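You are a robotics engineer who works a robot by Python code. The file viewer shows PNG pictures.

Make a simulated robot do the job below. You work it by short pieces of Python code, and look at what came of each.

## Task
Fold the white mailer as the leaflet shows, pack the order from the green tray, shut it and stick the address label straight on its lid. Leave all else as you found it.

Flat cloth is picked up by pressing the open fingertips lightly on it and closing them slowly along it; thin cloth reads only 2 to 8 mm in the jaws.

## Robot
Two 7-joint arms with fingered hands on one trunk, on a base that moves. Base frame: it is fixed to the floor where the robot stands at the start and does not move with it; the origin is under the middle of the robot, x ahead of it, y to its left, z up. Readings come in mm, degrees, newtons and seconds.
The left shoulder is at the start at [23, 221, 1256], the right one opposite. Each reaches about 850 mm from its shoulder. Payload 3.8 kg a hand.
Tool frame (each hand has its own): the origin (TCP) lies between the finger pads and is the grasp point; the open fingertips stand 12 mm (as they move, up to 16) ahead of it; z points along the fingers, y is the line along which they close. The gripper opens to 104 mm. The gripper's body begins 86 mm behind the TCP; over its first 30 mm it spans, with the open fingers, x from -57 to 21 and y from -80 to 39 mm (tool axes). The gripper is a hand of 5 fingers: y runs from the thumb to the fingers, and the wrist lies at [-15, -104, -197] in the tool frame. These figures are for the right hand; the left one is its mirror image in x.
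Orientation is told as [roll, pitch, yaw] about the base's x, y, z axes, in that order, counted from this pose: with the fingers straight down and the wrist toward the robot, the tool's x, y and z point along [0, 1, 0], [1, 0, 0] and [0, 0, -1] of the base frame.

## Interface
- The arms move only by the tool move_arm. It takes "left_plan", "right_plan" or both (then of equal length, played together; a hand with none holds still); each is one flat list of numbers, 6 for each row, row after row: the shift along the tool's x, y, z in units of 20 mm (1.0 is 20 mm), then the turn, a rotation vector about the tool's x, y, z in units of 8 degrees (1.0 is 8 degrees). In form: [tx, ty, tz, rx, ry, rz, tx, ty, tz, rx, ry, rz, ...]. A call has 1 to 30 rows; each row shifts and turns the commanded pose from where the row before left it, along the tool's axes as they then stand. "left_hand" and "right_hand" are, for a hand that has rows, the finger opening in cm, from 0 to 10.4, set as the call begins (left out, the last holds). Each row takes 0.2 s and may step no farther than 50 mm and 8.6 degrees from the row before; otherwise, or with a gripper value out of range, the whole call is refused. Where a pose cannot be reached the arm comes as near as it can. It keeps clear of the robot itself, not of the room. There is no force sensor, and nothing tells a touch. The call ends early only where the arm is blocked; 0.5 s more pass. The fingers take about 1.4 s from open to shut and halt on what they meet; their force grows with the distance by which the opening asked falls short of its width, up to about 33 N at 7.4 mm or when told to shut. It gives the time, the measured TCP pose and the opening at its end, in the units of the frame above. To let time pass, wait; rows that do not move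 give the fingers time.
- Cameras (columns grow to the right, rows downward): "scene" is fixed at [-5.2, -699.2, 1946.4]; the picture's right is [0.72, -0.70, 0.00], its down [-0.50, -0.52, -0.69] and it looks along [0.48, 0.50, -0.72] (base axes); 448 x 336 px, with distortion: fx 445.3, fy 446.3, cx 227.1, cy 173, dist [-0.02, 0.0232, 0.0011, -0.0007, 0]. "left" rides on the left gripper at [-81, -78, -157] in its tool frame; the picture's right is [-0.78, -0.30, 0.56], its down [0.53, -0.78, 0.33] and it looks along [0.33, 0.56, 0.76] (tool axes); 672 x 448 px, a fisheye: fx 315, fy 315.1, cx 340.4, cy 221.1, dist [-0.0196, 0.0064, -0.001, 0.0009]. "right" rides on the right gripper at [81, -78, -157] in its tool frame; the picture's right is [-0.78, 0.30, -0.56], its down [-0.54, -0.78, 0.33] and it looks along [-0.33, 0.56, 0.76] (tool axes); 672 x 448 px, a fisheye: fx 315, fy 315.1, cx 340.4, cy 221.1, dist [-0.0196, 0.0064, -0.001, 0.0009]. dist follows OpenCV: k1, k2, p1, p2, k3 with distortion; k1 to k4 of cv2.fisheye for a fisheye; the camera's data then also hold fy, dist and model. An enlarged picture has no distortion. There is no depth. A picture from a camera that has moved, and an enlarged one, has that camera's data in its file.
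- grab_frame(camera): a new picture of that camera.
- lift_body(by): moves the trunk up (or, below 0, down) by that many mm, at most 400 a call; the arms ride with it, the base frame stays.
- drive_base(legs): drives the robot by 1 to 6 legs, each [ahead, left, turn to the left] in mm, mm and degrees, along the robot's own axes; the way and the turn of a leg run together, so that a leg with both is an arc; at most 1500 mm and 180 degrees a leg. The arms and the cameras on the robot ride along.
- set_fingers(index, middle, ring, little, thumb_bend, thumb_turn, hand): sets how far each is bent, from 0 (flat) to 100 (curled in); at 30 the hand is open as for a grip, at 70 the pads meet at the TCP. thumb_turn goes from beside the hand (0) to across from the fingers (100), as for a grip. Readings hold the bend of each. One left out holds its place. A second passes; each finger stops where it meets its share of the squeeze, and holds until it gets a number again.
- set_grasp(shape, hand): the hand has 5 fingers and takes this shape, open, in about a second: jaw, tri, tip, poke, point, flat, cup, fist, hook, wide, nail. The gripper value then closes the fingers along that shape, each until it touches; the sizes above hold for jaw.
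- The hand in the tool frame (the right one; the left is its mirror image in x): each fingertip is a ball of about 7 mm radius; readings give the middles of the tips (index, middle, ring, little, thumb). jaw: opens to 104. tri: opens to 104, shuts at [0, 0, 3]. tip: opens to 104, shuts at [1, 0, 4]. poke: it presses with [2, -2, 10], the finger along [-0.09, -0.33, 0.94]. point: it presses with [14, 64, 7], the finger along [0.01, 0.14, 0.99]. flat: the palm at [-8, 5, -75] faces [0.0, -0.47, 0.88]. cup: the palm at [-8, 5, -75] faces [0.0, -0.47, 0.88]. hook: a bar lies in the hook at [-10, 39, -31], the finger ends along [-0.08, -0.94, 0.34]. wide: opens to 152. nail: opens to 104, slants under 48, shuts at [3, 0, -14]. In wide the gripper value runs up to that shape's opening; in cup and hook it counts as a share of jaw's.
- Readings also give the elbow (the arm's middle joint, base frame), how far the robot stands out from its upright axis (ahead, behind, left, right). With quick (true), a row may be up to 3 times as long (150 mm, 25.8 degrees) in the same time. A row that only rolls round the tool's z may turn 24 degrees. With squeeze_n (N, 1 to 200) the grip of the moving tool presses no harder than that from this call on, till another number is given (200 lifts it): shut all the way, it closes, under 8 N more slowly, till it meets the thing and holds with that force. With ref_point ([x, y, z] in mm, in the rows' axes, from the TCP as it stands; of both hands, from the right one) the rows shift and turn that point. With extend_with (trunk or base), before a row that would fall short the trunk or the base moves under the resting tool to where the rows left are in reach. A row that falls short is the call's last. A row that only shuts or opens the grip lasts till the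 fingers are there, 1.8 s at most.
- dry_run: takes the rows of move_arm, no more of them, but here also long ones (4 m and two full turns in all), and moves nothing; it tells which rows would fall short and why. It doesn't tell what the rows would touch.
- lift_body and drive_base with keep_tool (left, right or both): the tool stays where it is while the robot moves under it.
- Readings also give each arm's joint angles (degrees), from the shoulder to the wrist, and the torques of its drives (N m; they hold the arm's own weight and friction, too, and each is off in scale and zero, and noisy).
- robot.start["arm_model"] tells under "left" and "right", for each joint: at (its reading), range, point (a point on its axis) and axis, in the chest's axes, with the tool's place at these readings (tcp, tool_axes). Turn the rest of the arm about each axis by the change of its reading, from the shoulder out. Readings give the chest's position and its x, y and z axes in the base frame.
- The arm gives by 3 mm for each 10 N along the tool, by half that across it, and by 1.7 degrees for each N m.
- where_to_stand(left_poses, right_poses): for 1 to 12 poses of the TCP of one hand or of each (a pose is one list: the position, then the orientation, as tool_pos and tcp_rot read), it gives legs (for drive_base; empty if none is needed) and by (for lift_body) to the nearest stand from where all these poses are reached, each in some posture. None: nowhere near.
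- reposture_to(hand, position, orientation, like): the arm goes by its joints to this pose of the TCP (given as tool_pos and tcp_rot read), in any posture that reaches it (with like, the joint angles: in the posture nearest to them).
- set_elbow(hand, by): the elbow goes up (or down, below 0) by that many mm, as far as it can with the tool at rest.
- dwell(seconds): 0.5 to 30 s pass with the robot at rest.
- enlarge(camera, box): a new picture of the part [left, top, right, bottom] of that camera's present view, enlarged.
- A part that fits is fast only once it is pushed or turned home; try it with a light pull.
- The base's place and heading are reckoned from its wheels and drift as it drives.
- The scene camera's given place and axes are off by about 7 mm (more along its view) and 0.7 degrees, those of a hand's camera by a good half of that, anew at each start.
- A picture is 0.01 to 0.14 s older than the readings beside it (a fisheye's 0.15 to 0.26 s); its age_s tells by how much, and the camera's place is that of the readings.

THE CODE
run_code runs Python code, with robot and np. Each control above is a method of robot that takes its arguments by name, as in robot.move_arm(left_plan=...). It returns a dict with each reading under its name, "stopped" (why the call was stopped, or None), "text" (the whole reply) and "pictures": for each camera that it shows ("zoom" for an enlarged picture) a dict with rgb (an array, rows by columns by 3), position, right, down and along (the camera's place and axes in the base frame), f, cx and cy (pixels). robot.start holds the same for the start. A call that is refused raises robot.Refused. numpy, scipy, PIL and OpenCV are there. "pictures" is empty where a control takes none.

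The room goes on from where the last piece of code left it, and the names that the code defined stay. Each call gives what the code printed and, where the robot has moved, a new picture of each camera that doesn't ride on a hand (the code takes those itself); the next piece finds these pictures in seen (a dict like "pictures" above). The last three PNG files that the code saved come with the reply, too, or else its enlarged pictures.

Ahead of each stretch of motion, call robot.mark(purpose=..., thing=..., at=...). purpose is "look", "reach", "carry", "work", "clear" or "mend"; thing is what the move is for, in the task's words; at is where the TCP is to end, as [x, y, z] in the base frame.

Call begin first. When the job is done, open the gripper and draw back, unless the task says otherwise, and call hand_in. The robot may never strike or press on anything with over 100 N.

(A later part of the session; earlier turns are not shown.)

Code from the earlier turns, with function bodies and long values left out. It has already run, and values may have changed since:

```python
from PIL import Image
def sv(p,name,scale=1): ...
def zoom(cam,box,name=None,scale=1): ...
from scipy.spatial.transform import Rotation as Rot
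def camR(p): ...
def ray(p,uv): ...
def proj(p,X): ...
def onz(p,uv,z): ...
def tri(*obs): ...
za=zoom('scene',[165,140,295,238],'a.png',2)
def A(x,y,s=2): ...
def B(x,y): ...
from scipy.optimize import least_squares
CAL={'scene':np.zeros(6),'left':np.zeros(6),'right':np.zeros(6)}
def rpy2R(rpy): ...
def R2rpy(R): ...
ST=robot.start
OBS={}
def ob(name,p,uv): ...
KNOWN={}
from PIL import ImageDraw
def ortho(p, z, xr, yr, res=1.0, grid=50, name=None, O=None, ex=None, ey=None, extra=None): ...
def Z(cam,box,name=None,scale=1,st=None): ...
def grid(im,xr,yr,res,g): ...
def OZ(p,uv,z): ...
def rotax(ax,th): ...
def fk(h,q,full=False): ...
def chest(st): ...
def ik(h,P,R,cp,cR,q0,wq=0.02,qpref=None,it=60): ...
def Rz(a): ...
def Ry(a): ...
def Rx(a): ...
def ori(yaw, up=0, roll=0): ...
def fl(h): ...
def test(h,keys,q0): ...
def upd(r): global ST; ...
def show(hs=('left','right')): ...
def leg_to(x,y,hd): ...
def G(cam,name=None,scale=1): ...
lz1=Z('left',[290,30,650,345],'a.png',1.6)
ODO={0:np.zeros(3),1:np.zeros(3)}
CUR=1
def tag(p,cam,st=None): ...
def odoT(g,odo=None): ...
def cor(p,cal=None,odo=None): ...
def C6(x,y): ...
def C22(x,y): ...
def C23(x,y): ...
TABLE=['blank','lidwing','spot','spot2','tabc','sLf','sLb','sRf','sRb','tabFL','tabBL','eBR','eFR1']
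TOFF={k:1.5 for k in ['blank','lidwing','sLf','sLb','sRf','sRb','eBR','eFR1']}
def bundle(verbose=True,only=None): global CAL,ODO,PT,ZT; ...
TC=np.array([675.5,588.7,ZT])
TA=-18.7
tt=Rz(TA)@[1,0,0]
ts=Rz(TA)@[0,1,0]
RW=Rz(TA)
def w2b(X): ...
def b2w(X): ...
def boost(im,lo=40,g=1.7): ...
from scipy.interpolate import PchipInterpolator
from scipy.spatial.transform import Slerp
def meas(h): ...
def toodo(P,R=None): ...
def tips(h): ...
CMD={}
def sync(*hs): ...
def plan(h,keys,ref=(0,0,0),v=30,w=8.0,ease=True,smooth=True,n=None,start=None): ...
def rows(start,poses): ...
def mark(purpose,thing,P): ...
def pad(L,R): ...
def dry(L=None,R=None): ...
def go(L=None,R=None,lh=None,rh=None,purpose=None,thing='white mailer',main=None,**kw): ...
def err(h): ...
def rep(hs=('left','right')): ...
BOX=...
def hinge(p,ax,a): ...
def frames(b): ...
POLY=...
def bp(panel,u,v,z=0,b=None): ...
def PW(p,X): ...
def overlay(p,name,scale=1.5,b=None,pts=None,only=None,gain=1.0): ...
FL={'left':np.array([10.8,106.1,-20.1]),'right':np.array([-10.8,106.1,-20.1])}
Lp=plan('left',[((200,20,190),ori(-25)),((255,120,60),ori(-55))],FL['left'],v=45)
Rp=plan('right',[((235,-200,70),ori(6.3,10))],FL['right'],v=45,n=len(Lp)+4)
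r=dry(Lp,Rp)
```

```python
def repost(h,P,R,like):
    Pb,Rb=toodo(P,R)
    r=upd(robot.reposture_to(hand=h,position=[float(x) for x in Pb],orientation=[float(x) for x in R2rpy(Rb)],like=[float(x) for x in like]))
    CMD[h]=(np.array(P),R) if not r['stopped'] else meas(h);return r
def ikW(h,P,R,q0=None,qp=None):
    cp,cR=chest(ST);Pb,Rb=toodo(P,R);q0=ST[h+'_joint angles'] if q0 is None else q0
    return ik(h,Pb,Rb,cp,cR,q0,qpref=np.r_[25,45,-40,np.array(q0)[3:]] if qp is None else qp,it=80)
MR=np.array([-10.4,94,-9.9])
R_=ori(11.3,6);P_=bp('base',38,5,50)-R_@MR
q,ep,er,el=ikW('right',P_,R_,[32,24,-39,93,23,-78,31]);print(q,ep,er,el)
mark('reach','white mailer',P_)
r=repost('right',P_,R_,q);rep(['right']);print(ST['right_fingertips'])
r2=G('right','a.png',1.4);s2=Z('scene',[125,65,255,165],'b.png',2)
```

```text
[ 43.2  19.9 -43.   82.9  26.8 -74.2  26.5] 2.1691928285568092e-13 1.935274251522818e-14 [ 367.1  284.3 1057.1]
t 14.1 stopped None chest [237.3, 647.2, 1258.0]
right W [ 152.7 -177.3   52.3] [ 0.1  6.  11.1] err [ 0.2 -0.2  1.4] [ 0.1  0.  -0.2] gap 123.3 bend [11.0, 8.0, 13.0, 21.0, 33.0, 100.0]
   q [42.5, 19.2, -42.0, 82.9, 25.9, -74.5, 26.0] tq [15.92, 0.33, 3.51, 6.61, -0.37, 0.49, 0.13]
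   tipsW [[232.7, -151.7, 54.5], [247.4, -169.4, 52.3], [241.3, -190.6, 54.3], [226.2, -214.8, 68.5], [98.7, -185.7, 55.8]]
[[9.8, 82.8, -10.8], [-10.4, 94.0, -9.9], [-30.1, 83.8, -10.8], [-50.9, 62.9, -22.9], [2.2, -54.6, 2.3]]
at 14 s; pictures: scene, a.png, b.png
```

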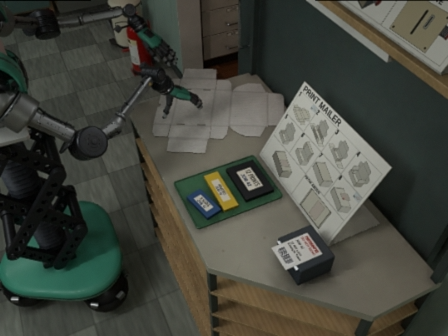

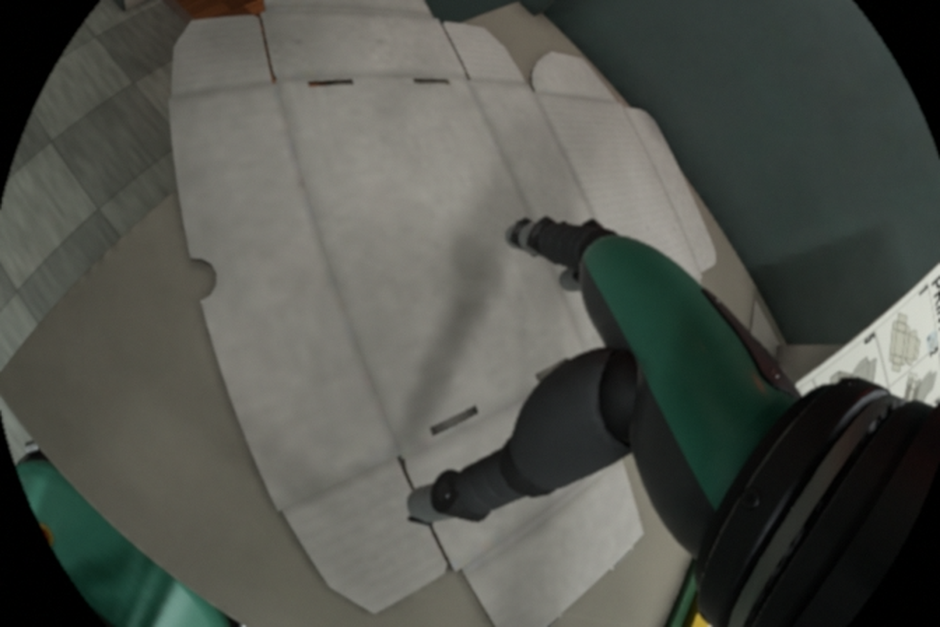

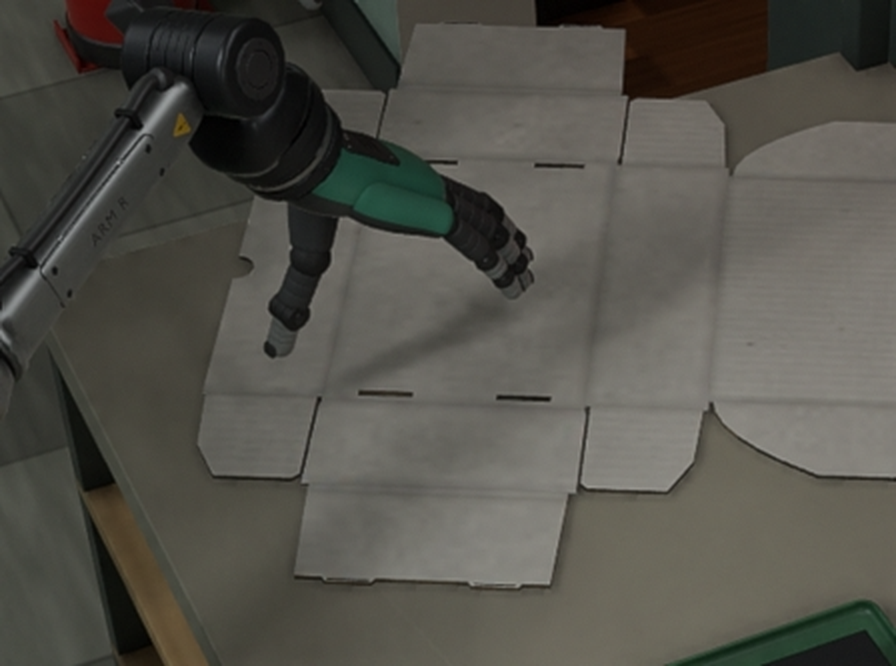

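```python
RH=ori(11.3,5.0)
Rp=plan('right',[(bp('base',42,5,14),RH)],MR,v=20,ease=False)
Rp+=plan('right',[(bp('base',42,5,3.0),RH)],MR,v=6,ease=False,start=Rp[-1])
go(R=Rp,purpose='reach');rep(['right']);print(ST['right_fingertips'])
r2=G('right');overlay(r2,'a.png',1.6)
```

```text
t 15.4 stopped None chest [234.8, 646.7, 1259.5]
right W [ 157.5 -180.4   10. ] [-0.2  4.3 11.3] err [ 1.3 -1.6  7.7] [-0.1 -0.7  0. ] gap 125.0 bend [11.0, 8.0, 13.0, 21.0, 33.0, 100.0]
   q [40.0, 18.5, -42.9, 78.2, 23.5, -66.9, 25.3] tq [8.08, -0.42, -0.48, 2.56, 0.41, -0.23, 0.27]
   tipsW [[237.3, -154.4, 14.6], [254.5, -171.5, 12.1], [246.1, -193.3, 14.6], [230.2, -216.9, 28.8], [101.3, -187.3, 13.2]]
[[9.8, 82.8, -10.8], [-10.4, 96.4, -9.3], [-30.1, 83.8, -10.8], [-50.2, 62.6, -23.3], [4.2, -56.5, 1.1]]
at 15 s; pictures: scene, a.png
```

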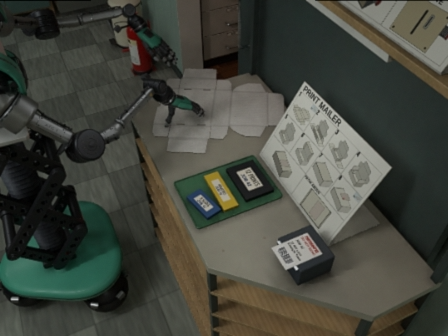

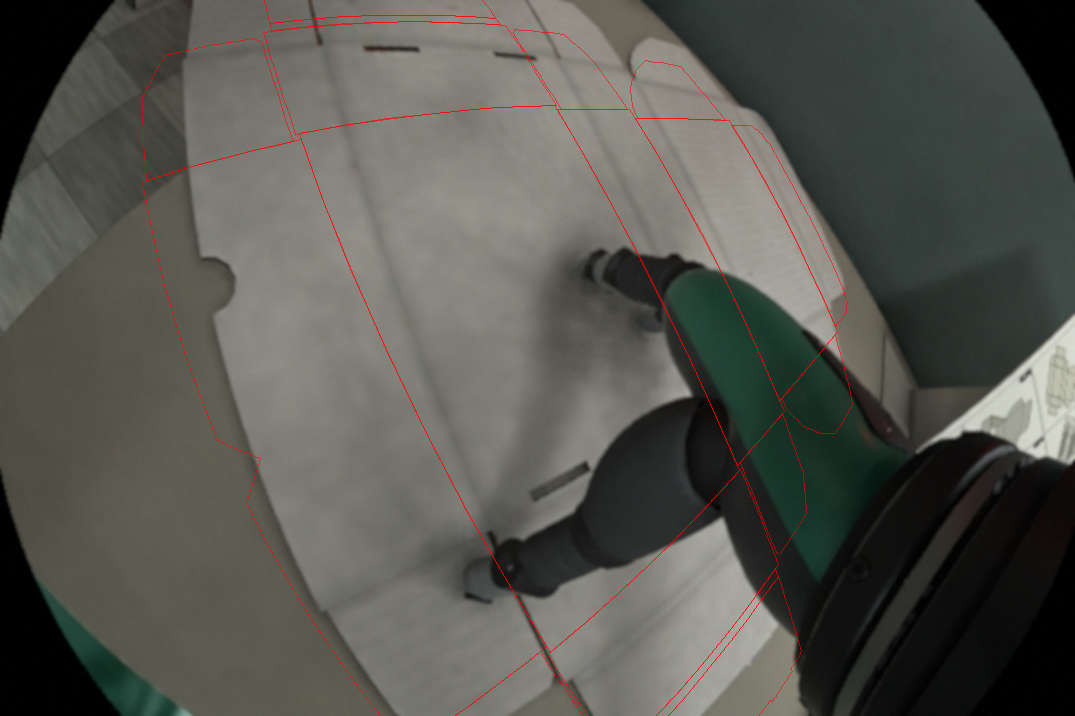

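```python
def OW(p,uv,z): return b2w(onz(cor(p),uv,ZT+z))
def fitbox(obs,free=('t','s','yaw'),b=None,apply=True):
    b=dict(b or BOX)
    def res(x):
        bb=dict(b);bb.update(zip(free,x));F=frames(bb)
        return np.concatenate([(PW(p,(F[k]@[u,v,0,1])[:3])[0]-np.array(uv))/max(1,cor(p)['f']/600) for p,uv,k,u,v in obs])
    s=least_squares(res,[b[k] for k in free]);b.update(zip(free,map(float,s.x)))
    print({k:round(b[k],1) for k in free},'res',np.abs(s.fun).reshape(-1,2).max(1))
    if apply: BOX.update(b)
    return b
fitbox([(r2,C6(391,48),'base',-39.5,110.5),(r2,C6(515,56),'base',39.5,110.5),(r2,C6(560,482),'base',-39.5,-110.5),(r2,C6(200,257),'F',-144,11),(r2,C6(213,316),'F',-144,-11)])
s3=Z('scene',[125,60,290,180]);overlay(s3,'a.png',2.3)
zb_=Z('scene',[165,140,295,238])
Image.fromarray(np.concatenate([za['rgb'],zb_['rgb'],np.clip(np.abs(za['rgb'].astype(int)-zb_['rgb'])*3,0,255)],1).astype('uint8')).save('b.png')
```

```text
{'t': 243.6, 's': -119.2, 'yaw': -29.0} res [2.7 2.1 2.6 1.7 0.7]
at 15 s; pictures: a.png, b.png
```

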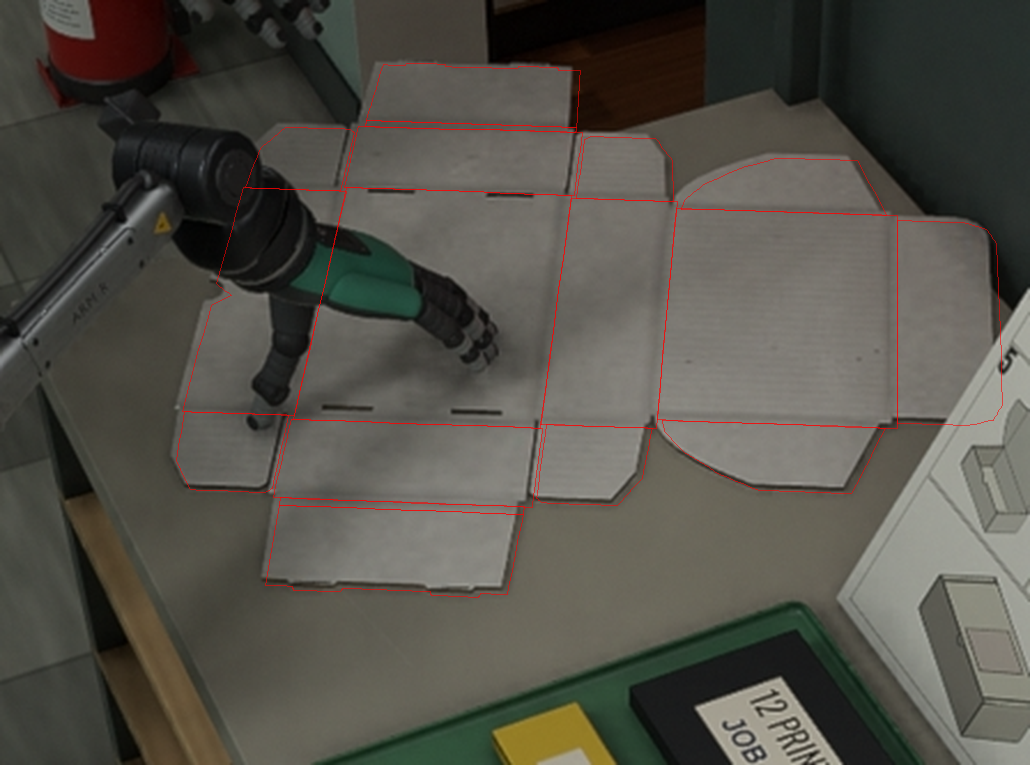

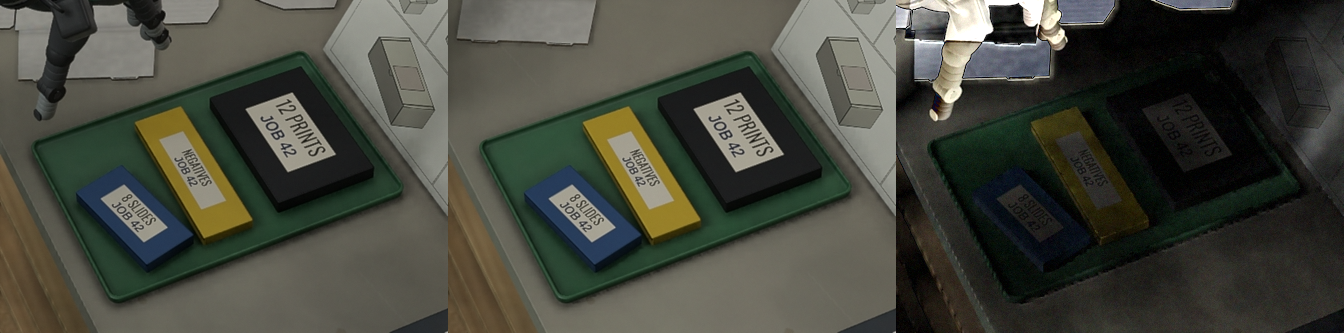

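```python
def S23(x,y): return A(x,y,2.3)
fitbox([(s3,S23(391,191),'base',-39.5,110.5),(s3,S23(510,195),'base',39.5,110.5),(s3,S23(348,407),'base',-39.5,-110.5),(s3,S23(476,411),'base',39.5,-110.5),(s3,S23(843,487),'wR',263,-166),(s3,S23(857,159),'wL',263,166),(s3,S23(262,577),'iR',-69.3,-262)])
b0=dict(BOX);P0,Rr0=CMD['right']
c0=np.array([b0['t'],b0['s'],0]);ref=Rr0.T@(c0+[0,0,P0[2]]-P0)
zc_=P0[2]+2.5
keys=[((b0['t']+(45-b0['t'])*f,b0['s']+(-95-b0['s'])*f,zc_),Rz(-b0['yaw']*g)@Rr0) for f,g in ((0.1,0.1),(0.45,0.58),(0.8,1.0),(1,1))]
Rp=plan('right',keys,ref,v=18,w=4)
dry(R=Rp)
go(R=Rp,purpose='carry');rep(['right'])
BOX.update(t=45,s=-95,yaw=0)
r2=G('right');overlay(r2,'a.png',1.6)
s3=Z('scene',[95,70,260,190]);overlay(s3,'b.png',2.3)
```

```text
{'t': 242.9, 's': -112.4, 'yaw': -29.2} res [0.7 0.6 0.1 0.3 0.2 1.  0.6]
dry 12 rows: every row is in reach
right fingertips at the last pose, as now bent (base frame): [[691.0, 446.0, 854.0], [710.0, 432.0, 851.0], [706.0, 409.0, 854.0], [696.0, 383.0, 869.0], [564.0, 389.0, 855.0]]
t 18.3 stopped None chest [236.6, 647.6, 1258.0]
right W [   1.8 -194.5    6.2] [-0.3  4.1 40.3] err [0.2 0.7 1.4] [ 0.4 -0.9 -0.1] gap 132.0 bend [9.0, 6.0, 12.0, 21.0, 33.0, 92.0]
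   q [21.7, 41.2, -42.6, 112.3, 39.2, -63.3, 6.8] tq [9.55, 3.99, 2.8, 3.96, -0.04, -0.23, 0.11]
   tipsW [[61.9, -132.9, 13.0], [87.7, -142.7, 12.0], [87.1, -162.6, 12.8], [81.6, -188.5, 25.6], [-58.4, -215.6, 10.7]]
at 18 s; pictures: scene, a.png, b.png
```

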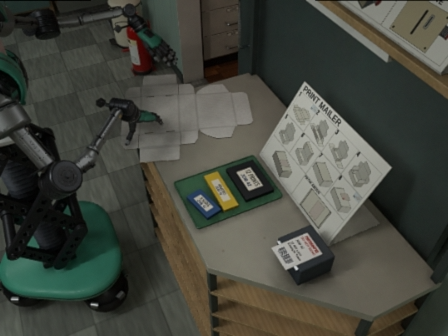

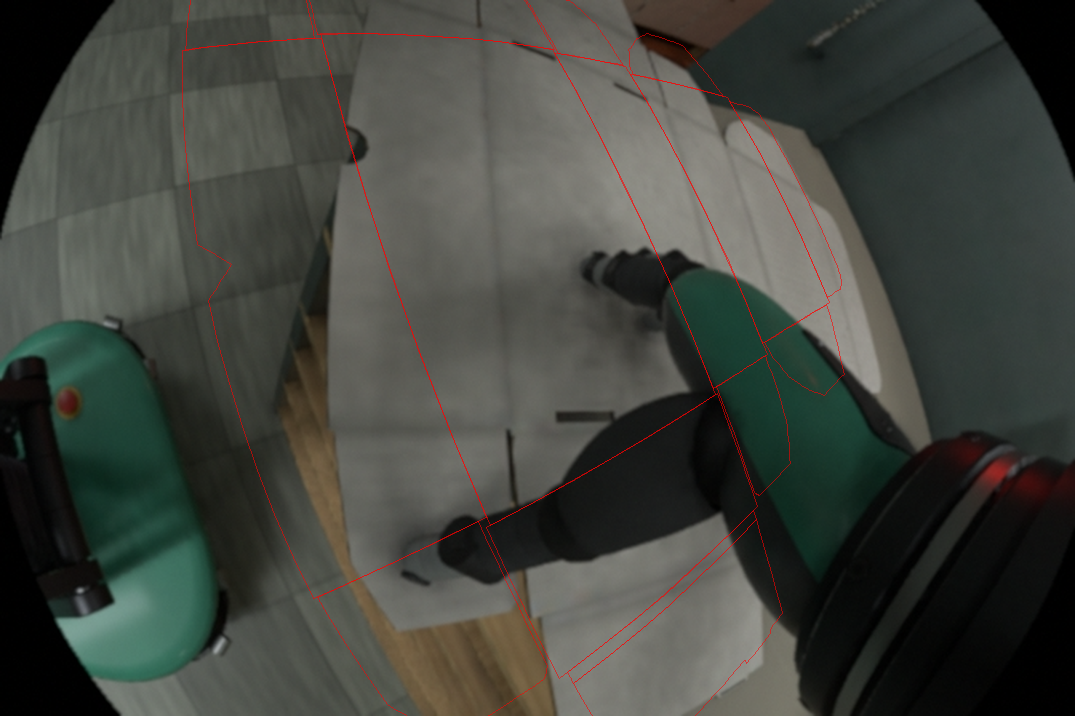

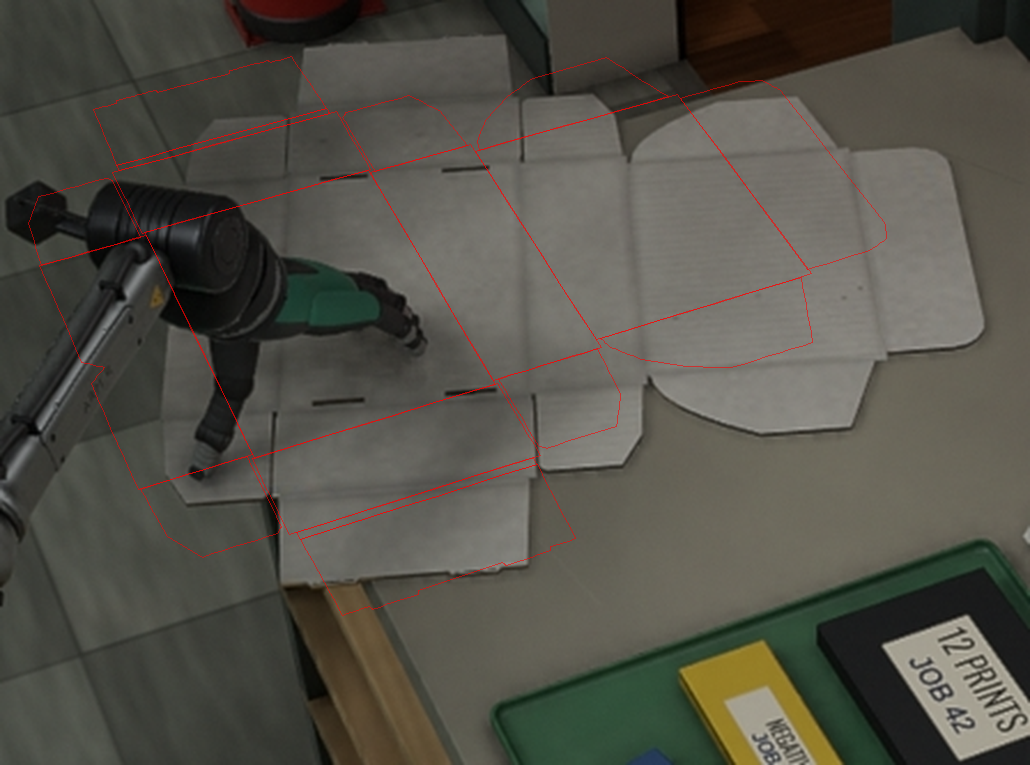

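```python
fitbox([(s3,S23(344,177),'base',-39.5,110.5),(s3,S23(465,169),'base',39.5,110.5),(s3,S23(338,402),'base',-39.5,-110.5),(s3,S23(470,391),'base',39.5,-110.5),(s3,S23(852,426),'wR',263,-166),(s3,S23(797,97),'wL',263,166),(s3,S23(281,583),'iR',-69.3,-262)])
print(ST['right_fingertips'])
def topview(name,b=None,extra=None):
    b=b or BOX;im=Image.new('RGB',(900,800),'white');d=ImageDraw.Draw(im)
    f=lambda X:(350-X[1],600-X[0])
    d.polygon([f((0,0)),f((540,0)),f((540,-800)),f((0,-800))],fill=(210,205,190));F=frames(b)
    for k,L in POLY.items():
        X=[f(F[k]@[u,v,0,1]) for u,v in L];d.line(X+[X[0]],fill='black')
    for h,c in (('left','blue'),('right','red')):
        for X in tips(h): x,y=f(X);d.ellipse([x-7,y-7,x+7,y+7],outline=c)
    for X in (extra if extra is not None else []): x,y=f(X);d.ellipse([x-3,y-3,x+3,y+3],fill='green')
    im.save(name)
topview('a.png')
l3=G('left');overlay(l3,'b.png',1.6)
def tobox(X): return (np.array(X)-[BOX['t'],BOX['s'],0])@Rz(BOX['yaw'])
print(tobox(tips('right')))
```

```text
{'t': 103.8, 's': -95.0, 'yaw': -19.4} res [0.1 0.1 0.1 0.2 0.2 0.3 0.4]
[[8.0, 85.0, -12.9], [-16.1, 98.4, -12.7], [-30.9, 85.0, -12.5], [-47.2, 63.2, -23.7], [22.9, -59.7, -0.3]]
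[[ -26.9  -49.6   13. ]
 [   0.7  -50.3   12. ]
 [   6.7  -69.3   12.8]
 [  10.1  -95.5   25.6]
 [-113.  -167.5   10.7]]
at 18 s; pictures: a.png, b.png
```

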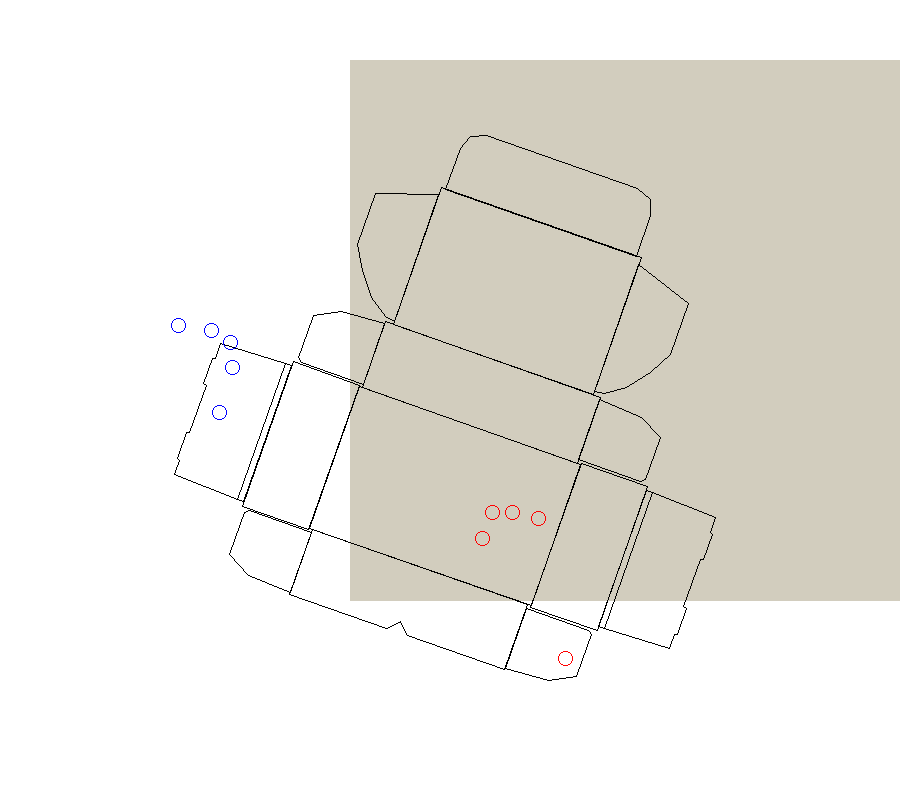

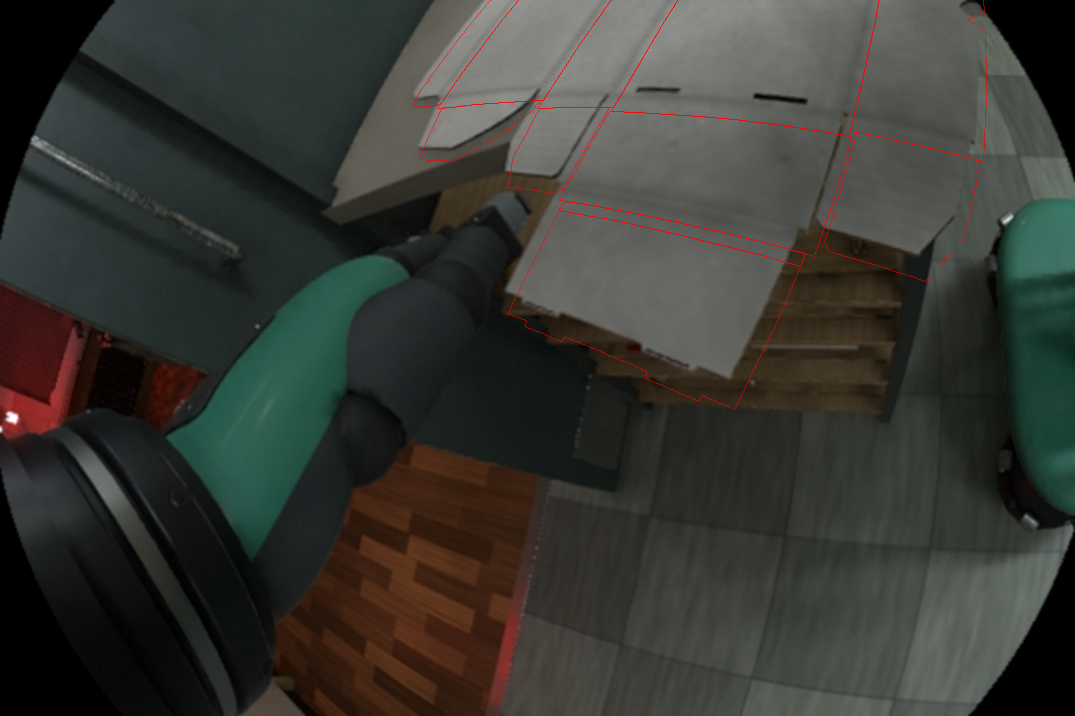

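```python
def TW(*obs):
    X,e=tri(*[(cor(p),uv) for p,uv in obs]);return b2w(X),e
print('sLf',TW((s3,S23(344,177)),(l3,C6(780,98))),TW((s3,S23(344,177)),(r2,C6(534,50))),TW((l3,C6(780,98)),(r2,C6(534,50))))
print('sLb',TW((s3,S23(465,169)),(l3,C6(658,90))),TW((s3,S23(465,169)),(r2,C6(631,92))),TW((l3,C6(658,90)),(r2,C6(631,92))))
print('sRf',TW((s3,S23(338,402)),(r2,C6(585,416))))
print('wLf',TW((s3,S23(305,47)),(l3,C6(733,376))),'wLb',TW((s3,S23(505,35)),(l3,C6(505,291))))
print('tabBL',b2w(PT['tabBL']),(PW(l3,b2w(PT['tabBL']))+.5)*1.6,(PW(r2,b2w(PT['tabBL']))+.5)*1.6)
lz=Z('left',[170,20,400,170]);overlay(lz,'a.png',1.5,pts=[b2w(PT['tabBL'])]+[(t,0,0) for t in range(0,540,30)])
print(ST['robot x, y, heading'],ST['left_tool_pos'],ST['left_tcp_rot'],l3['position'],ST['chest axes'])
```

```text
sLf (array([103.2,  14.5,   7.1]), [1.7, 1.7]) (array([102.6,  19.2,   2.1]), [1.0, 1.0]) (array([102.4,  15. ,   5.2]), [3.3, 3.3])
sLb (array([176.6, -11.3,   7.2]), [1.5, 1.5]) (array([176.2,  -8.2,   2.6]), [1.2, 1.2]) (array([176.3, -10.8,   5. ]), [3.2, 3.2])
sRf (array([  28.4, -190.2,    3.5]), [0.7, 0.7])
wLf (array([124.6, 163.7,   8.4]), [0.9, 0.9]) wLb (array([253.6, 119. ,   8. ]), [1.6, 1.6])
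tabBL [540.8  -1.9  -0.1] [[334.1 213.3]] [[807.  130.5]]
[256.9, 636.7, -18.6] [920.2, 720.8, 884.7] [-0.1, 0.2, -73.6] [ 819.2  773.1 1042.7] [[0.9459, -0.3216, -0.0439], [0.3219, 0.9468, -0.0003], [0.0416, -0.0139, 0.999]]
at 18 s; pictures: a.png
```

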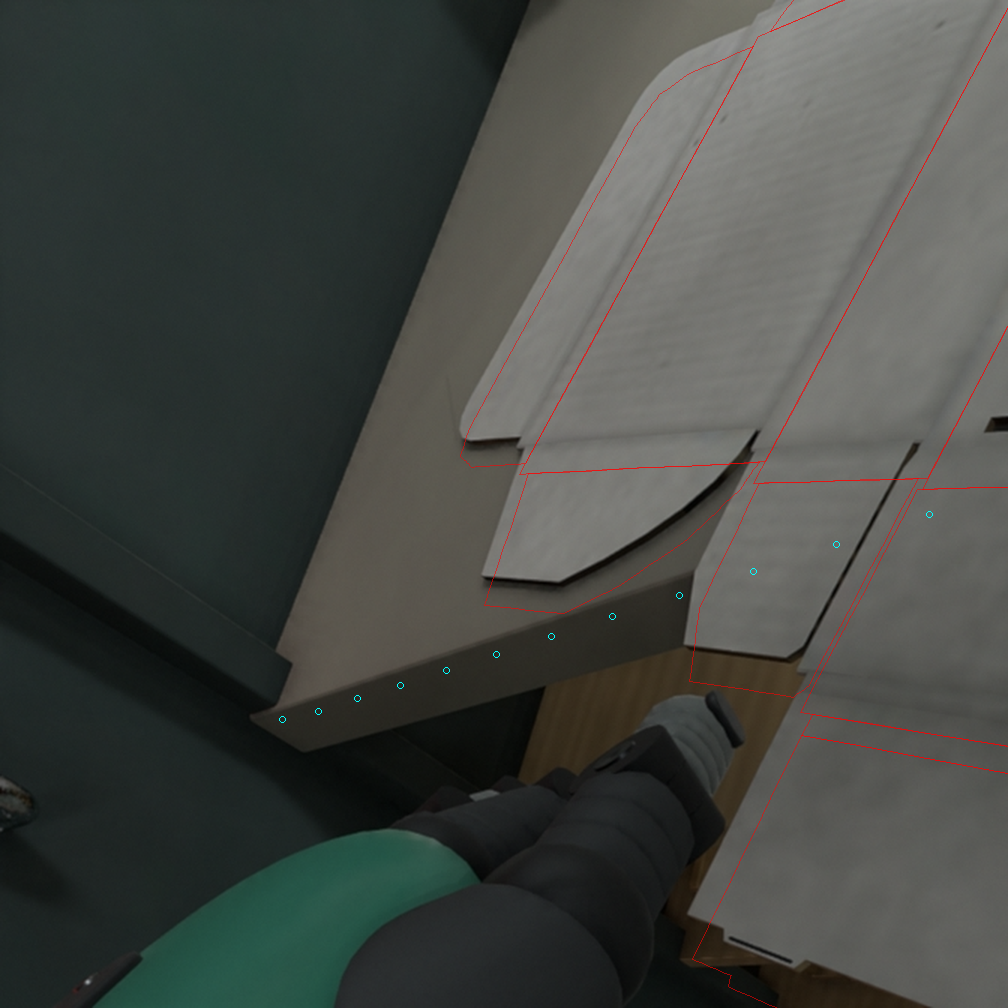

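```python
def C15(x,y): return A(x,y,1.5)
ob('tabBL',lz,C15(251,716)); ob('tabBL',r2,C6(805,131))
NEW={'sLf2':[(s3,S23(344,177)),(l3,C6(780,98)),(r2,C6(534,50))],'sLb2':[(s3,S23(465,169)),(l3,C6(658,90)),(r2,C6(631,92))],'sRf2':[(s3,S23(338,402)),(r2,C6(585,416))],
 'wLf2':[(s3,S23(305,47)),(l3,C6(733,376))],'wLb2':[(s3,S23(505,35)),(l3,C6(505,291)),(lz,C15(688,914))],'lwL2':[(s3,S23(797,97)),(lz,C15(484,576))],'eBL2':[(s3,S23(592,94)),(lz,C15(685,645))],
 'eFR2':[(s3,S23(188,504)),(r2,C6(397,630))]}
for k,L in NEW.items():
    for o in L: ob(k,*o)
for k in ('sLf2','sLb2','sRf2','lwL2'): TABLE.append(k);TOFF[k]=1.5
bundle(only=list(NEW)+['tabBL','tabFL','sLf','sRf','blank','L1','prints c1'])
```

```text
cost 84.17673403668888 ZT 851.1312348603025 ODO {0: '[0. 0. 0.]', 1: '[-1.74 -8.57 -0.05]'}
scene [ 1.75  0.12 -3.43 -0.2   0.72  0.06]
left [-4.97 -2.61  1.6   0.01 -0.1   0.19]
right [-2.63  0.76 -2.7  -0.16  0.18  0.27]
sLf2 [774.2 560.1 852.9] [0.9, 0.2, 0.2]
sLb2 [835.3 511.9 852.8] [0.8, 0.3, 0.4]
sRf2 [640.9 390.3 852.5] [0.5, 0.1]
wLf2 [842.6 695.  853.1] [1.5, 0.2]
wLb2 [951.2 610.7 852.7] [0.1, 0.7, 0.3]
lwL2 [1041.7  418.2  852.5] [1.1, 0.2]
eBL2 [947.8 516.3 853.1] [0.4, 0.0]
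eFR2 [529.3 385.1 846.7] [0.1, 0.0]
tabBL [1189.8  401.6  851. ] [3.8, 5.3, 6.9, 2.4]
tabFL [675.1 573.7 851. ] [0.7, 4.6]
sLf [864.1 465.9 852.5] [1.0, 0.5, 0.7]
sRf [717.9 304.4 852.7] [0.6, 0.3]
blank [695.5 121.7 853. ] [0.7, 1.0, 0.3, 0.4, 0.8, 0.8]
L1 [ 658.8 -327.3  925.4] [1.1, 0.6, 0.7]
prints c1 [799.2  14.8 869.5] [0.6, 1.3, 1.6, 0.7]
at 18 s; pictures: none, as the robot has not moved
```

```python
def tipcirc(p,h,name,scale=1.5,cal=None,T=None):
    im=Image.fromarray(np.clip(p['rgb']*1.5,0,255).astype('uint8'));im=im.resize((int(im.width*scale),int(im.height*scale)),Image.LANCZOS);d=ImageDraw.Draw(im)
    for c,col in (({k:np.zeros(6) for k in CAL},'yellow'),(CAL,'cyan')):
        q=cor(p,c)
        for X in w2b(tips(h) if T is None else T):
            v=X-q['position'];v/=np.linalg.norm(v);e1=np.cross(v,[0,0,1]);e1/=np.linalg.norm(e1);e2=np.cross(v,e1);a=np.linspace(0,2*np.pi,40)[:,None]
            uv=(proj(q,X+7*(np.cos(a)*e1+np.sin(a)*e2))+.5)*scale-.5;d.line([tuple(x) for x in uv],fill=col)
    im.save(name)
ra=Z('right',[340,120,440,220]);tipcirc(ra,'right','a.png',1.2)
rb=Z('right',[230,300,330,400]);tipcirc(rb,'right','b.png',1.2)
la=Z('left',[240,90,340,190]);tipcirc(la,'left','c.png',1.2)
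```

```text
at 18 s; pictures: a.png, b.png, c.png
```

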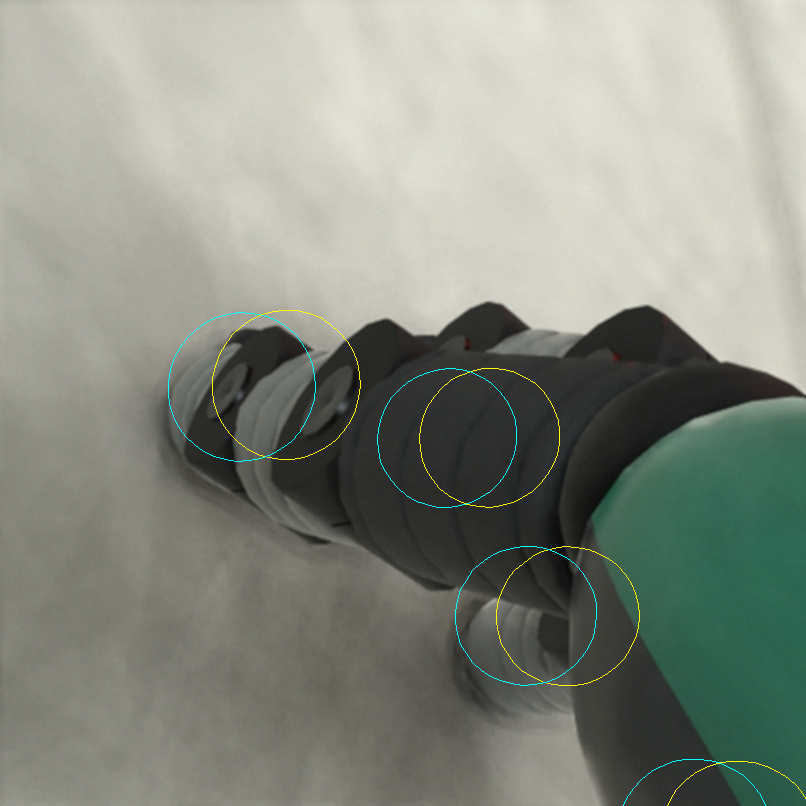

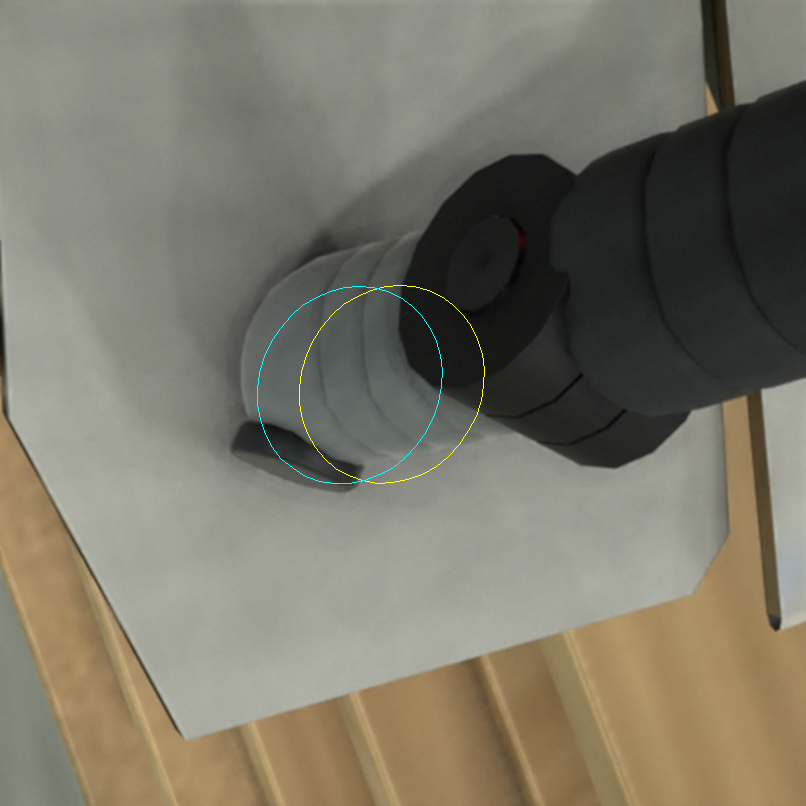

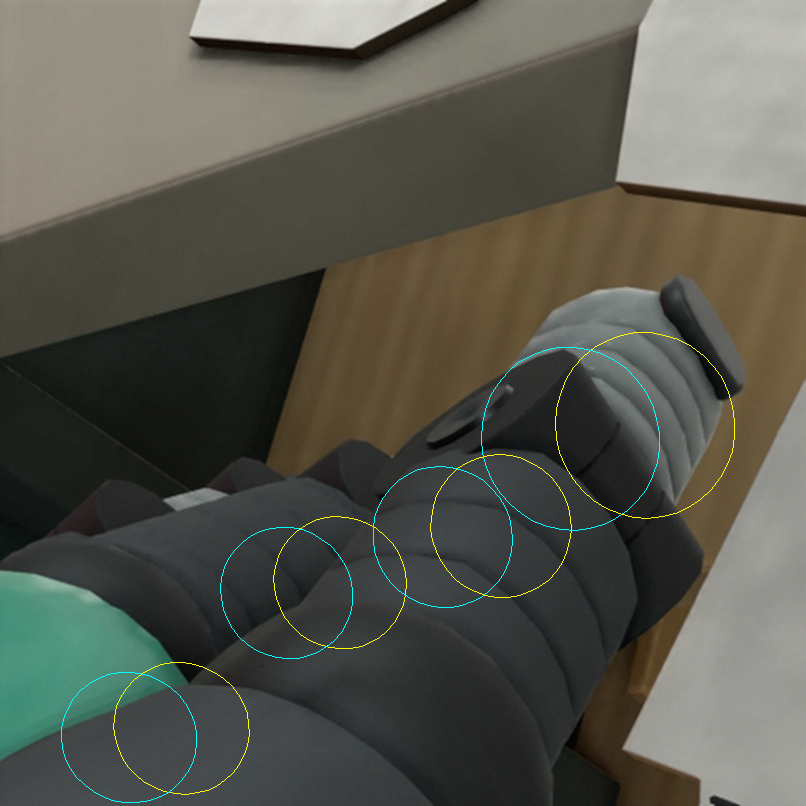

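```python
TIPOBS=[(ra,np.array(ST['right_fingertips'][0]),A(243,405,1.2)),(rb,np.array(ST['right_fingertips'][4]),A(343,365,1.2)),(la,np.array(ST['left_fingertips'][4]),A(634,395,1.2)),(ra,np.array(ST['right_fingertips'][2]),A(535,645,1.2))]
def pkey(p): return None if p['cam']=='scene' else (p['cam'],)+tuple(np.round(p['Pt'],0))
PN={}
def cor(p,cal=None,odo=None,pn=None):
    c=(cal or CAL)[p['cam']]; q=dict(p); Rt=p['Rt']
    dR=Rot.from_rotvec(Rt@np.radians(c[3:])).as_matrix(); R=dR@camR(p)
    pos=np.array(p['position'])+Rt@c[:3]
    n=(PN if pn is None else pn).get(pkey(p))
    if n is not None:
        Rn=Rot.from_rotvec(np.radians(n[3:])).as_matrix();pos=p['Pt']+Rn@(pos-p['Pt'])+n[:3];R=Rn@R
    Ro,to=odoT(p.get('odo',0),odo)
    q['position']=Ro@pos+to; q['right'],q['down'],q['along']=(Ro@R).T
    return q
def bundle(verbose=True,only=None,sn=(1.0,0.12),ztp=None):
    global CAL,PT,ZT,ODO,PN
    names=[k for k in OBS if k not in KNOWN]
    X0=np.array([PT[k] if k in PT else tri(*[(cor(p),uv) for p,uv in OBS[k]])[0] for k in names])
    byp={}
    for k in OBS:
        for p,uv in OBS[k]: byp.setdefault(id(p),[p,[],[]]); byp[id(p)][1].append(k); byp[id(p)][2].append(uv)
    pk=sorted({pkey(v[0]) for v in byp.values()}-{None})
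    cams=['scene','left','right']; gs=[g for g in ODO if g]; n1=19+3*len(gs);n0=n1+6*len(pk)
    def un(x):
        od={0:np.zeros(3)}; od.update({g:x[19+3*i:22+3*i] for i,g in enumerate(gs)})
        return {c:x[6*i:6*i+6] for i,c in enumerate(cams)},x[18],od,dict(zip(names,x[n0:].reshape(-1,3))),dict(zip(pk,x[n1:n0].reshape(-1,6)))
    def res(x):
        cal,zt,od,P,pn=un(x); P.update(KNOWN); r=[]
        for p,ks,uvs in byp.values():
            q=cor(p,cal,od,pn); r.append(((proj(q,[P[k] for k in ks])-np.array(uvs))/max(0.8,q['f']/900)).ravel())
        for p,X,uv in TIPOBS:
            pp=dict(p);pp['odo']=0;q=cor(pp,cal,od,{});r.append((proj(q,p['Pt']+p['Rt']@X)[0]-uv)/(q['f']/200*1.2))
        r.append([(P[k][2]-zt-TOFF.get(k,0))/0.7 for k in TABLE])
        if ztp: r.append([(zt-ztp[0])/ztp[1]])
        for c,(sp,sr) in zip(cams,[(5,.45),(2.5,.25),(2.5,.25)]): r+= [cal[c][:3]/sp,cal[c][3:]/sr]
        for g in gs: r.append(od[g]/[30,30,3])
        for k in pk: r+=[pn[k][:3]/sn[0],pn[k][3:]/sn[1]]
        return np.concatenate(r)
    x0=np.r_[np.concatenate([CAL[c] for c in cams]),ZT,np.concatenate([ODO[g] for g in gs]),np.concatenate([PN.get(k,np.zeros(6)) for k in pk]),X0.ravel()]
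    s=least_squares(res,x0,loss='soft_l1',f_scale=2.,max_nfev=25,x_scale='jac')
    CAL,ZT,ODO,PT,PN=un(s.x)
    if verbose:
        print('cost',s.cost,'ZT',ZT,'ODO',{g:np.array2string(v,precision=2) for g,v in ODO.items()})
        for c in cams: print(c,np.array2string(CAL[c],precision=2))
        for k in pk: print(k[0],np.array(k[1:]),np.array2string(PN[k],precision=2))
        for k in (only or names): print(k,PT[k],[round(float(np.linalg.norm(proj(cor(p),PT[k])[0]-uv)),1) for p,uv in OBS[k]])
bundle(only=list(NEW)+['tabBL','tabFL','tabc','sLf','sRf','blank','L1','prints c1'])
```

```text
cost 68.96919868171582 ZT 850.679128495142 ODO {0: '[0. 0. 0.]', 1: '[-2.99 -4.25 -0.05]'}
scene [-1.12 -0.77 -0.39 -0.19  0.56  0.24]
left [-0.39 -3.15  0.33  0.02 -0.23  0.05]
right [-1.46 -0.11 -3.99 -0.3   0.1   0.05]
left [ 521.  -18. 1086.] [-0.33 -0.46  1.58  0.06 -0.15 -0.04]
left [ 743.  457. 1086.] [ 0.28 -0.2   0.23 -0.01 -0.03  0.13]
left [920. 721. 885.] [-0.58  0.07 -2.83  0.14  0.15 -0.12]
right [ 386. -455. 1044.] [ 0.38  0.5   0.58 -0.08 -0.01  0.  ]
right [ 472.   86. 1046.] [ 0.09  0.13 -0.54  0.17 -0.04 -0.07]
right [618. 406. 852.] [ 0.19 -0.    0.14 -0.01 -0.06  0.02]
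sLf2 [776.3 568.  852.5] [0.5, 0.5, 0.4]
sLb2 [837.4 519.6 852.4] [0.6, 0.1, 0.3]
sRf2 [640.8 395.2 852.3] [0.4, 0.1]
wLf2 [844.1 702.5 854.4] [0.2, 0.0]
wLb2 [951.5 619.2 853. ] [0.5, 0.7, 0.3]
lwL2 [1041.6  428.4  851.7] [3.2, 0.5]
eBL2 [948.7 525.1 852.6] [1.0, 0.1]
eFR2 [527.8 390.  847.5] [0.3, 0.0]
tabBL [1192.1  410.5  850.6] [2.2, 4.3, 1.9, 1.0]
tabFL [674.5 582.  850.6] [0.6, 3.9]
tabc [ 415.7 -175.9  850.3] [1.7, 0.4]
sLf [865.7 474.9 852.2] [0.6, 0.2, 0.6]
sRf [718.8 311.8 852.2] [0.5, 0.3]
blank [697.  127.6 852.1] [0.8, 0.8, 0.5, 0.4, 0.7, 0.8]
L1 [ 660.  -324.6  927. ] [1.1, 0.4, 0.6]
prints c1 [802.   20.2 868.9] [0.2, 1.0, 1.6, 0.8]
at 18 s; pictures: none, as the robot has not moved
```

```python
def reframe(newTC,newTA,oldodo):
    global TC,TA,RW,tt,ts
    Ro,to=odoT(CUR,oldodo);od={h:(Ro.T@(w2b(P)-to),Ro.T@RW@R) for h,(P,R) in CMD.items()}
    TC=np.array(newTC,float);TA=newTA;RW=Rz(TA);tt=RW[:,0];ts=RW[:,1];Ro,to=odoT(CUR)
    for h,(P,R) in od.items(): CMD[h]=(b2w(Ro@P+to),RW.T@Ro@R)
reframe([674.5,583,ZT],-18.6,{0:np.zeros(3),1:np.array([-2.87,-2.34,0.])})
fitbox([(s3,S23(344,177),'base',-39.5,110.5),(s3,S23(465,169),'base',39.5,110.5),(s3,S23(338,402),'base',-39.5,-110.5),(s3,S23(470,391),'base',39.5,-110.5),(s3,S23(852,426),'wR',263,-166),(s3,S23(797,97),'wL',263,166),(s3,S23(281,583),'iR',-69.3,-262),(l3,C6(780,98),'base',-39.5,110.5),(l3,C6(658,90),'base',39.5,110.5),(r2,C6(585,416),'base',-39.5,-110.5)])
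mark('reach','white mailer',bp('iL',72,232))
upd(robot.set_fingers(index=34,middle=34,ring=34,little=34,hand='left'))
rep();print(ST['left_fingertips']);print(tobox(tips('right')),tobox(tips('left')))
```

```text
{'t': 101.7, 's': -98.3, 'yaw': -19.4} res [0.2 0.4 0.4 0.7 0.9 0.8 1.1 1.7 1.4 1.1]
t 19.6 stopped None chest [237.5, 647.9, 1258.6]
left W [187.2 203.7  34.2] [ -0.    0.1 -55.1] err [ 1.7 -0.  -0.9] [0.1 0.1 0.1] gap 46.7 bend [33.0, 30.0, 34.0, 36.0, 34.0, 18.0]
   q [51.5, 33.4, -34.1, 51.1, 77.6, -68.5, -60.1] tq [16.81, 4.67, 4.94, 4.26, 0.52, 0.64, 0.01]
   tipsW [[212.9, 156.2, 30.6], [229.8, 160.7, 29.5], [241.7, 174.5, 34.2], [255.3, 188.8, 50.4], [187.3, 133.6, 81.8]]
right W [   0.  -190.1    2.3] [-0.3  3.8 40.3] err [-0.7  1.6  2.3] [ 0.5 -1.1  0.1] gap 132.9 bend [11.0, 7.0, 12.0, 21.0, 18.0, 93.0]
   q [21.6, 41.3, -42.6, 112.5, 39.3, -63.1, 6.7] tq [9.04, 3.72, 2.83, 3.25, -0.16, -0.37, 0.12]
   tipsW [[59.4, -129.1, 8.6], [84.1, -140.0, 7.9], [84.7, -159.6, 9.2], [79.8, -184.1, 22.0], [-60.1, -216.9, 6.9]]
[[-6.1, 53.6, 3.5], [10.3, 59.6, 4.6], [28.0, 55.1, -0.1], [47.3, 51.2, -16.3], [-40.0, 57.4, -47.7]]
[[ -29.7  -43.2    8.6]
 [  -2.8  -45.2    7.9]
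 [   4.3  -63.5    9.2]
 [   7.8  -88.3   22. ]
 [-113.3 -165.7    6.9]] [[ 20.4 277.   30.6]
 [ 34.8 286.8  29.5]
 [ 41.5 303.8  34.2]
 [ 49.6 321.7  50.4]
 [  3.8 247.2  81.8]]
at 20 s; pictures: scene
```

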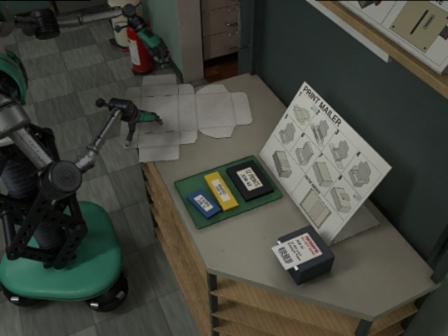

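```python
ML=np.array([10.3,57,4.5])
pv=tobox(tips('right')[:3].mean(0));pv[2]=0;pvW=bp('base',*pv[:2]);pvW[2]=0;print(pv,pvW)
def bat(f):
    b=dict(BOX);b['yaw']=BOX['yaw']*(1-f);c=pvW+f*(np.array([47,-95,0])+pv-pvW)-Rz(b['yaw'])@pv;b['t'],b['s']=c[:2];return b
def zat(X,z): X=np.array(X,float);X[2]=z;return X
Lp=plan('left',[(zat(bp('base',97,238),26),ori(-45)),(zat(bp('base',97,238),-8),ori(-45))],ML,v=22)
n0=len(Lp)
L2=plan('left',[(zat(bp('base',u,237,b=bat(f)),-8),ori(-45+5*f)) for f,u in ((0.05,91),(0.35,92),(0.7,93),(1,94))],ML,v=17,start=Lp[-1])
P0,Rr0=CMD['right'];d=np.array([47,-95,0])+pv-pvW;print(d)
fs=[max(0,min(1,(np.linalg.norm((p+r@ML-Lp[-1][0]-Lp[-1][1]@ML))-6)/(np.linalg.norm(L2[-1][0]+L2[-1][1]@ML-Lp[-1][0]-Lp[-1][1]@ML)-6))) for p,r in L2]
Rp=[(P0+[0,0,-1.0*(i+1)/n0],Rr0) for i in range(n0)]+[(P0+d*f+[0,0,-1-0.7*f],Rr0) for f in fs]
dry(Lp+L2,Rp)
```

```text
[ -9.4 -50.6   0. ] [  76.  -142.9    0. ]
[-38.4  -2.7   0. ]
dry 17 rows: every row is in reach
left fingertips at the last pose, as now bent (base frame): [[841.0, 672.0, 843.0], [859.0, 676.0, 842.0], [871.0, 689.0, 847.0], [887.0, 702.0, 863.0], [814.0, 651.0, 894.0]]
right fingertips at the last pose, as now bent (base frame): [[656.0, 454.0, 854.0], [676.0, 436.0, 853.0], [670.0, 418.0, 854.0], [659.0, 396.0, 867.0], [515.0, 409.0, 856.0]]
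at 20 s; pictures: scene
```

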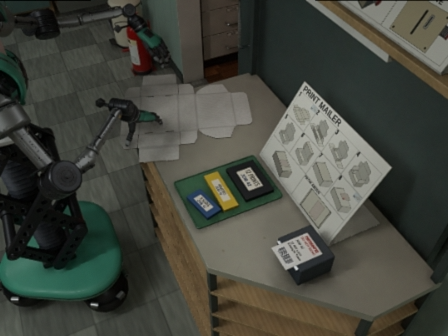

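```python
go(Lp+L2,Rp,purpose='carry');rep()
BOX.update(t=47,s=-95,yaw=0)
s3=Z('scene',[85,70,250,190]);overlay(s3,'a.png',2.3)
l3=G('left');overlay(l3,'b.png',1.6)
```

```text
t 23.5 stopped None chest [236.9, 645.7, 1258.7]
left W [ 91.1 170.3  -1.8] [  0.   -0.1 -40.1] err [ 0.4 -0.5  1.7] [-0.1 -0.1 -0.1] gap 46.6 bend [33.0, 34.0, 34.0, 36.0, 34.0, 19.0]
   q [25.9, 49.7, -33.8, 90.3, 67.6, -52.1, -23.7] tq [11.16, 6.9, 6.92, 3.05, 0.28, 0.79, 0.0]
   tipsW [[128.2, 131.1, -5.2], [140.1, 144.5, -5.1], [150.4, 156.7, -1.1], [160.9, 172.6, 14.1], [109.3, 102.8, 46.0]]
right W [ -34.2 -193.6    2. ] [-0.2  3.8 40.3] err [3.4 0.8 3.7] [ 0.6 -1.   0.1] gap 126.4 bend [12.0, 8.0, 13.0, 21.0, 33.0, 100.0]
   q [16.4, 45.3, -41.9, 119.4, 36.9, -62.2, 10.2] tq [5.67, 5.81, 2.0, 2.74, -0.02, -0.99, 0.08]
   tipsW [[24.0, -133.6, 7.2], [44.5, -137.8, 6.1], [50.5, -163.8, 8.0], [45.5, -187.7, 21.6], [-81.3, -229.0, 4.4]]
at 24 s; pictures: scene, a.png, b.png
```

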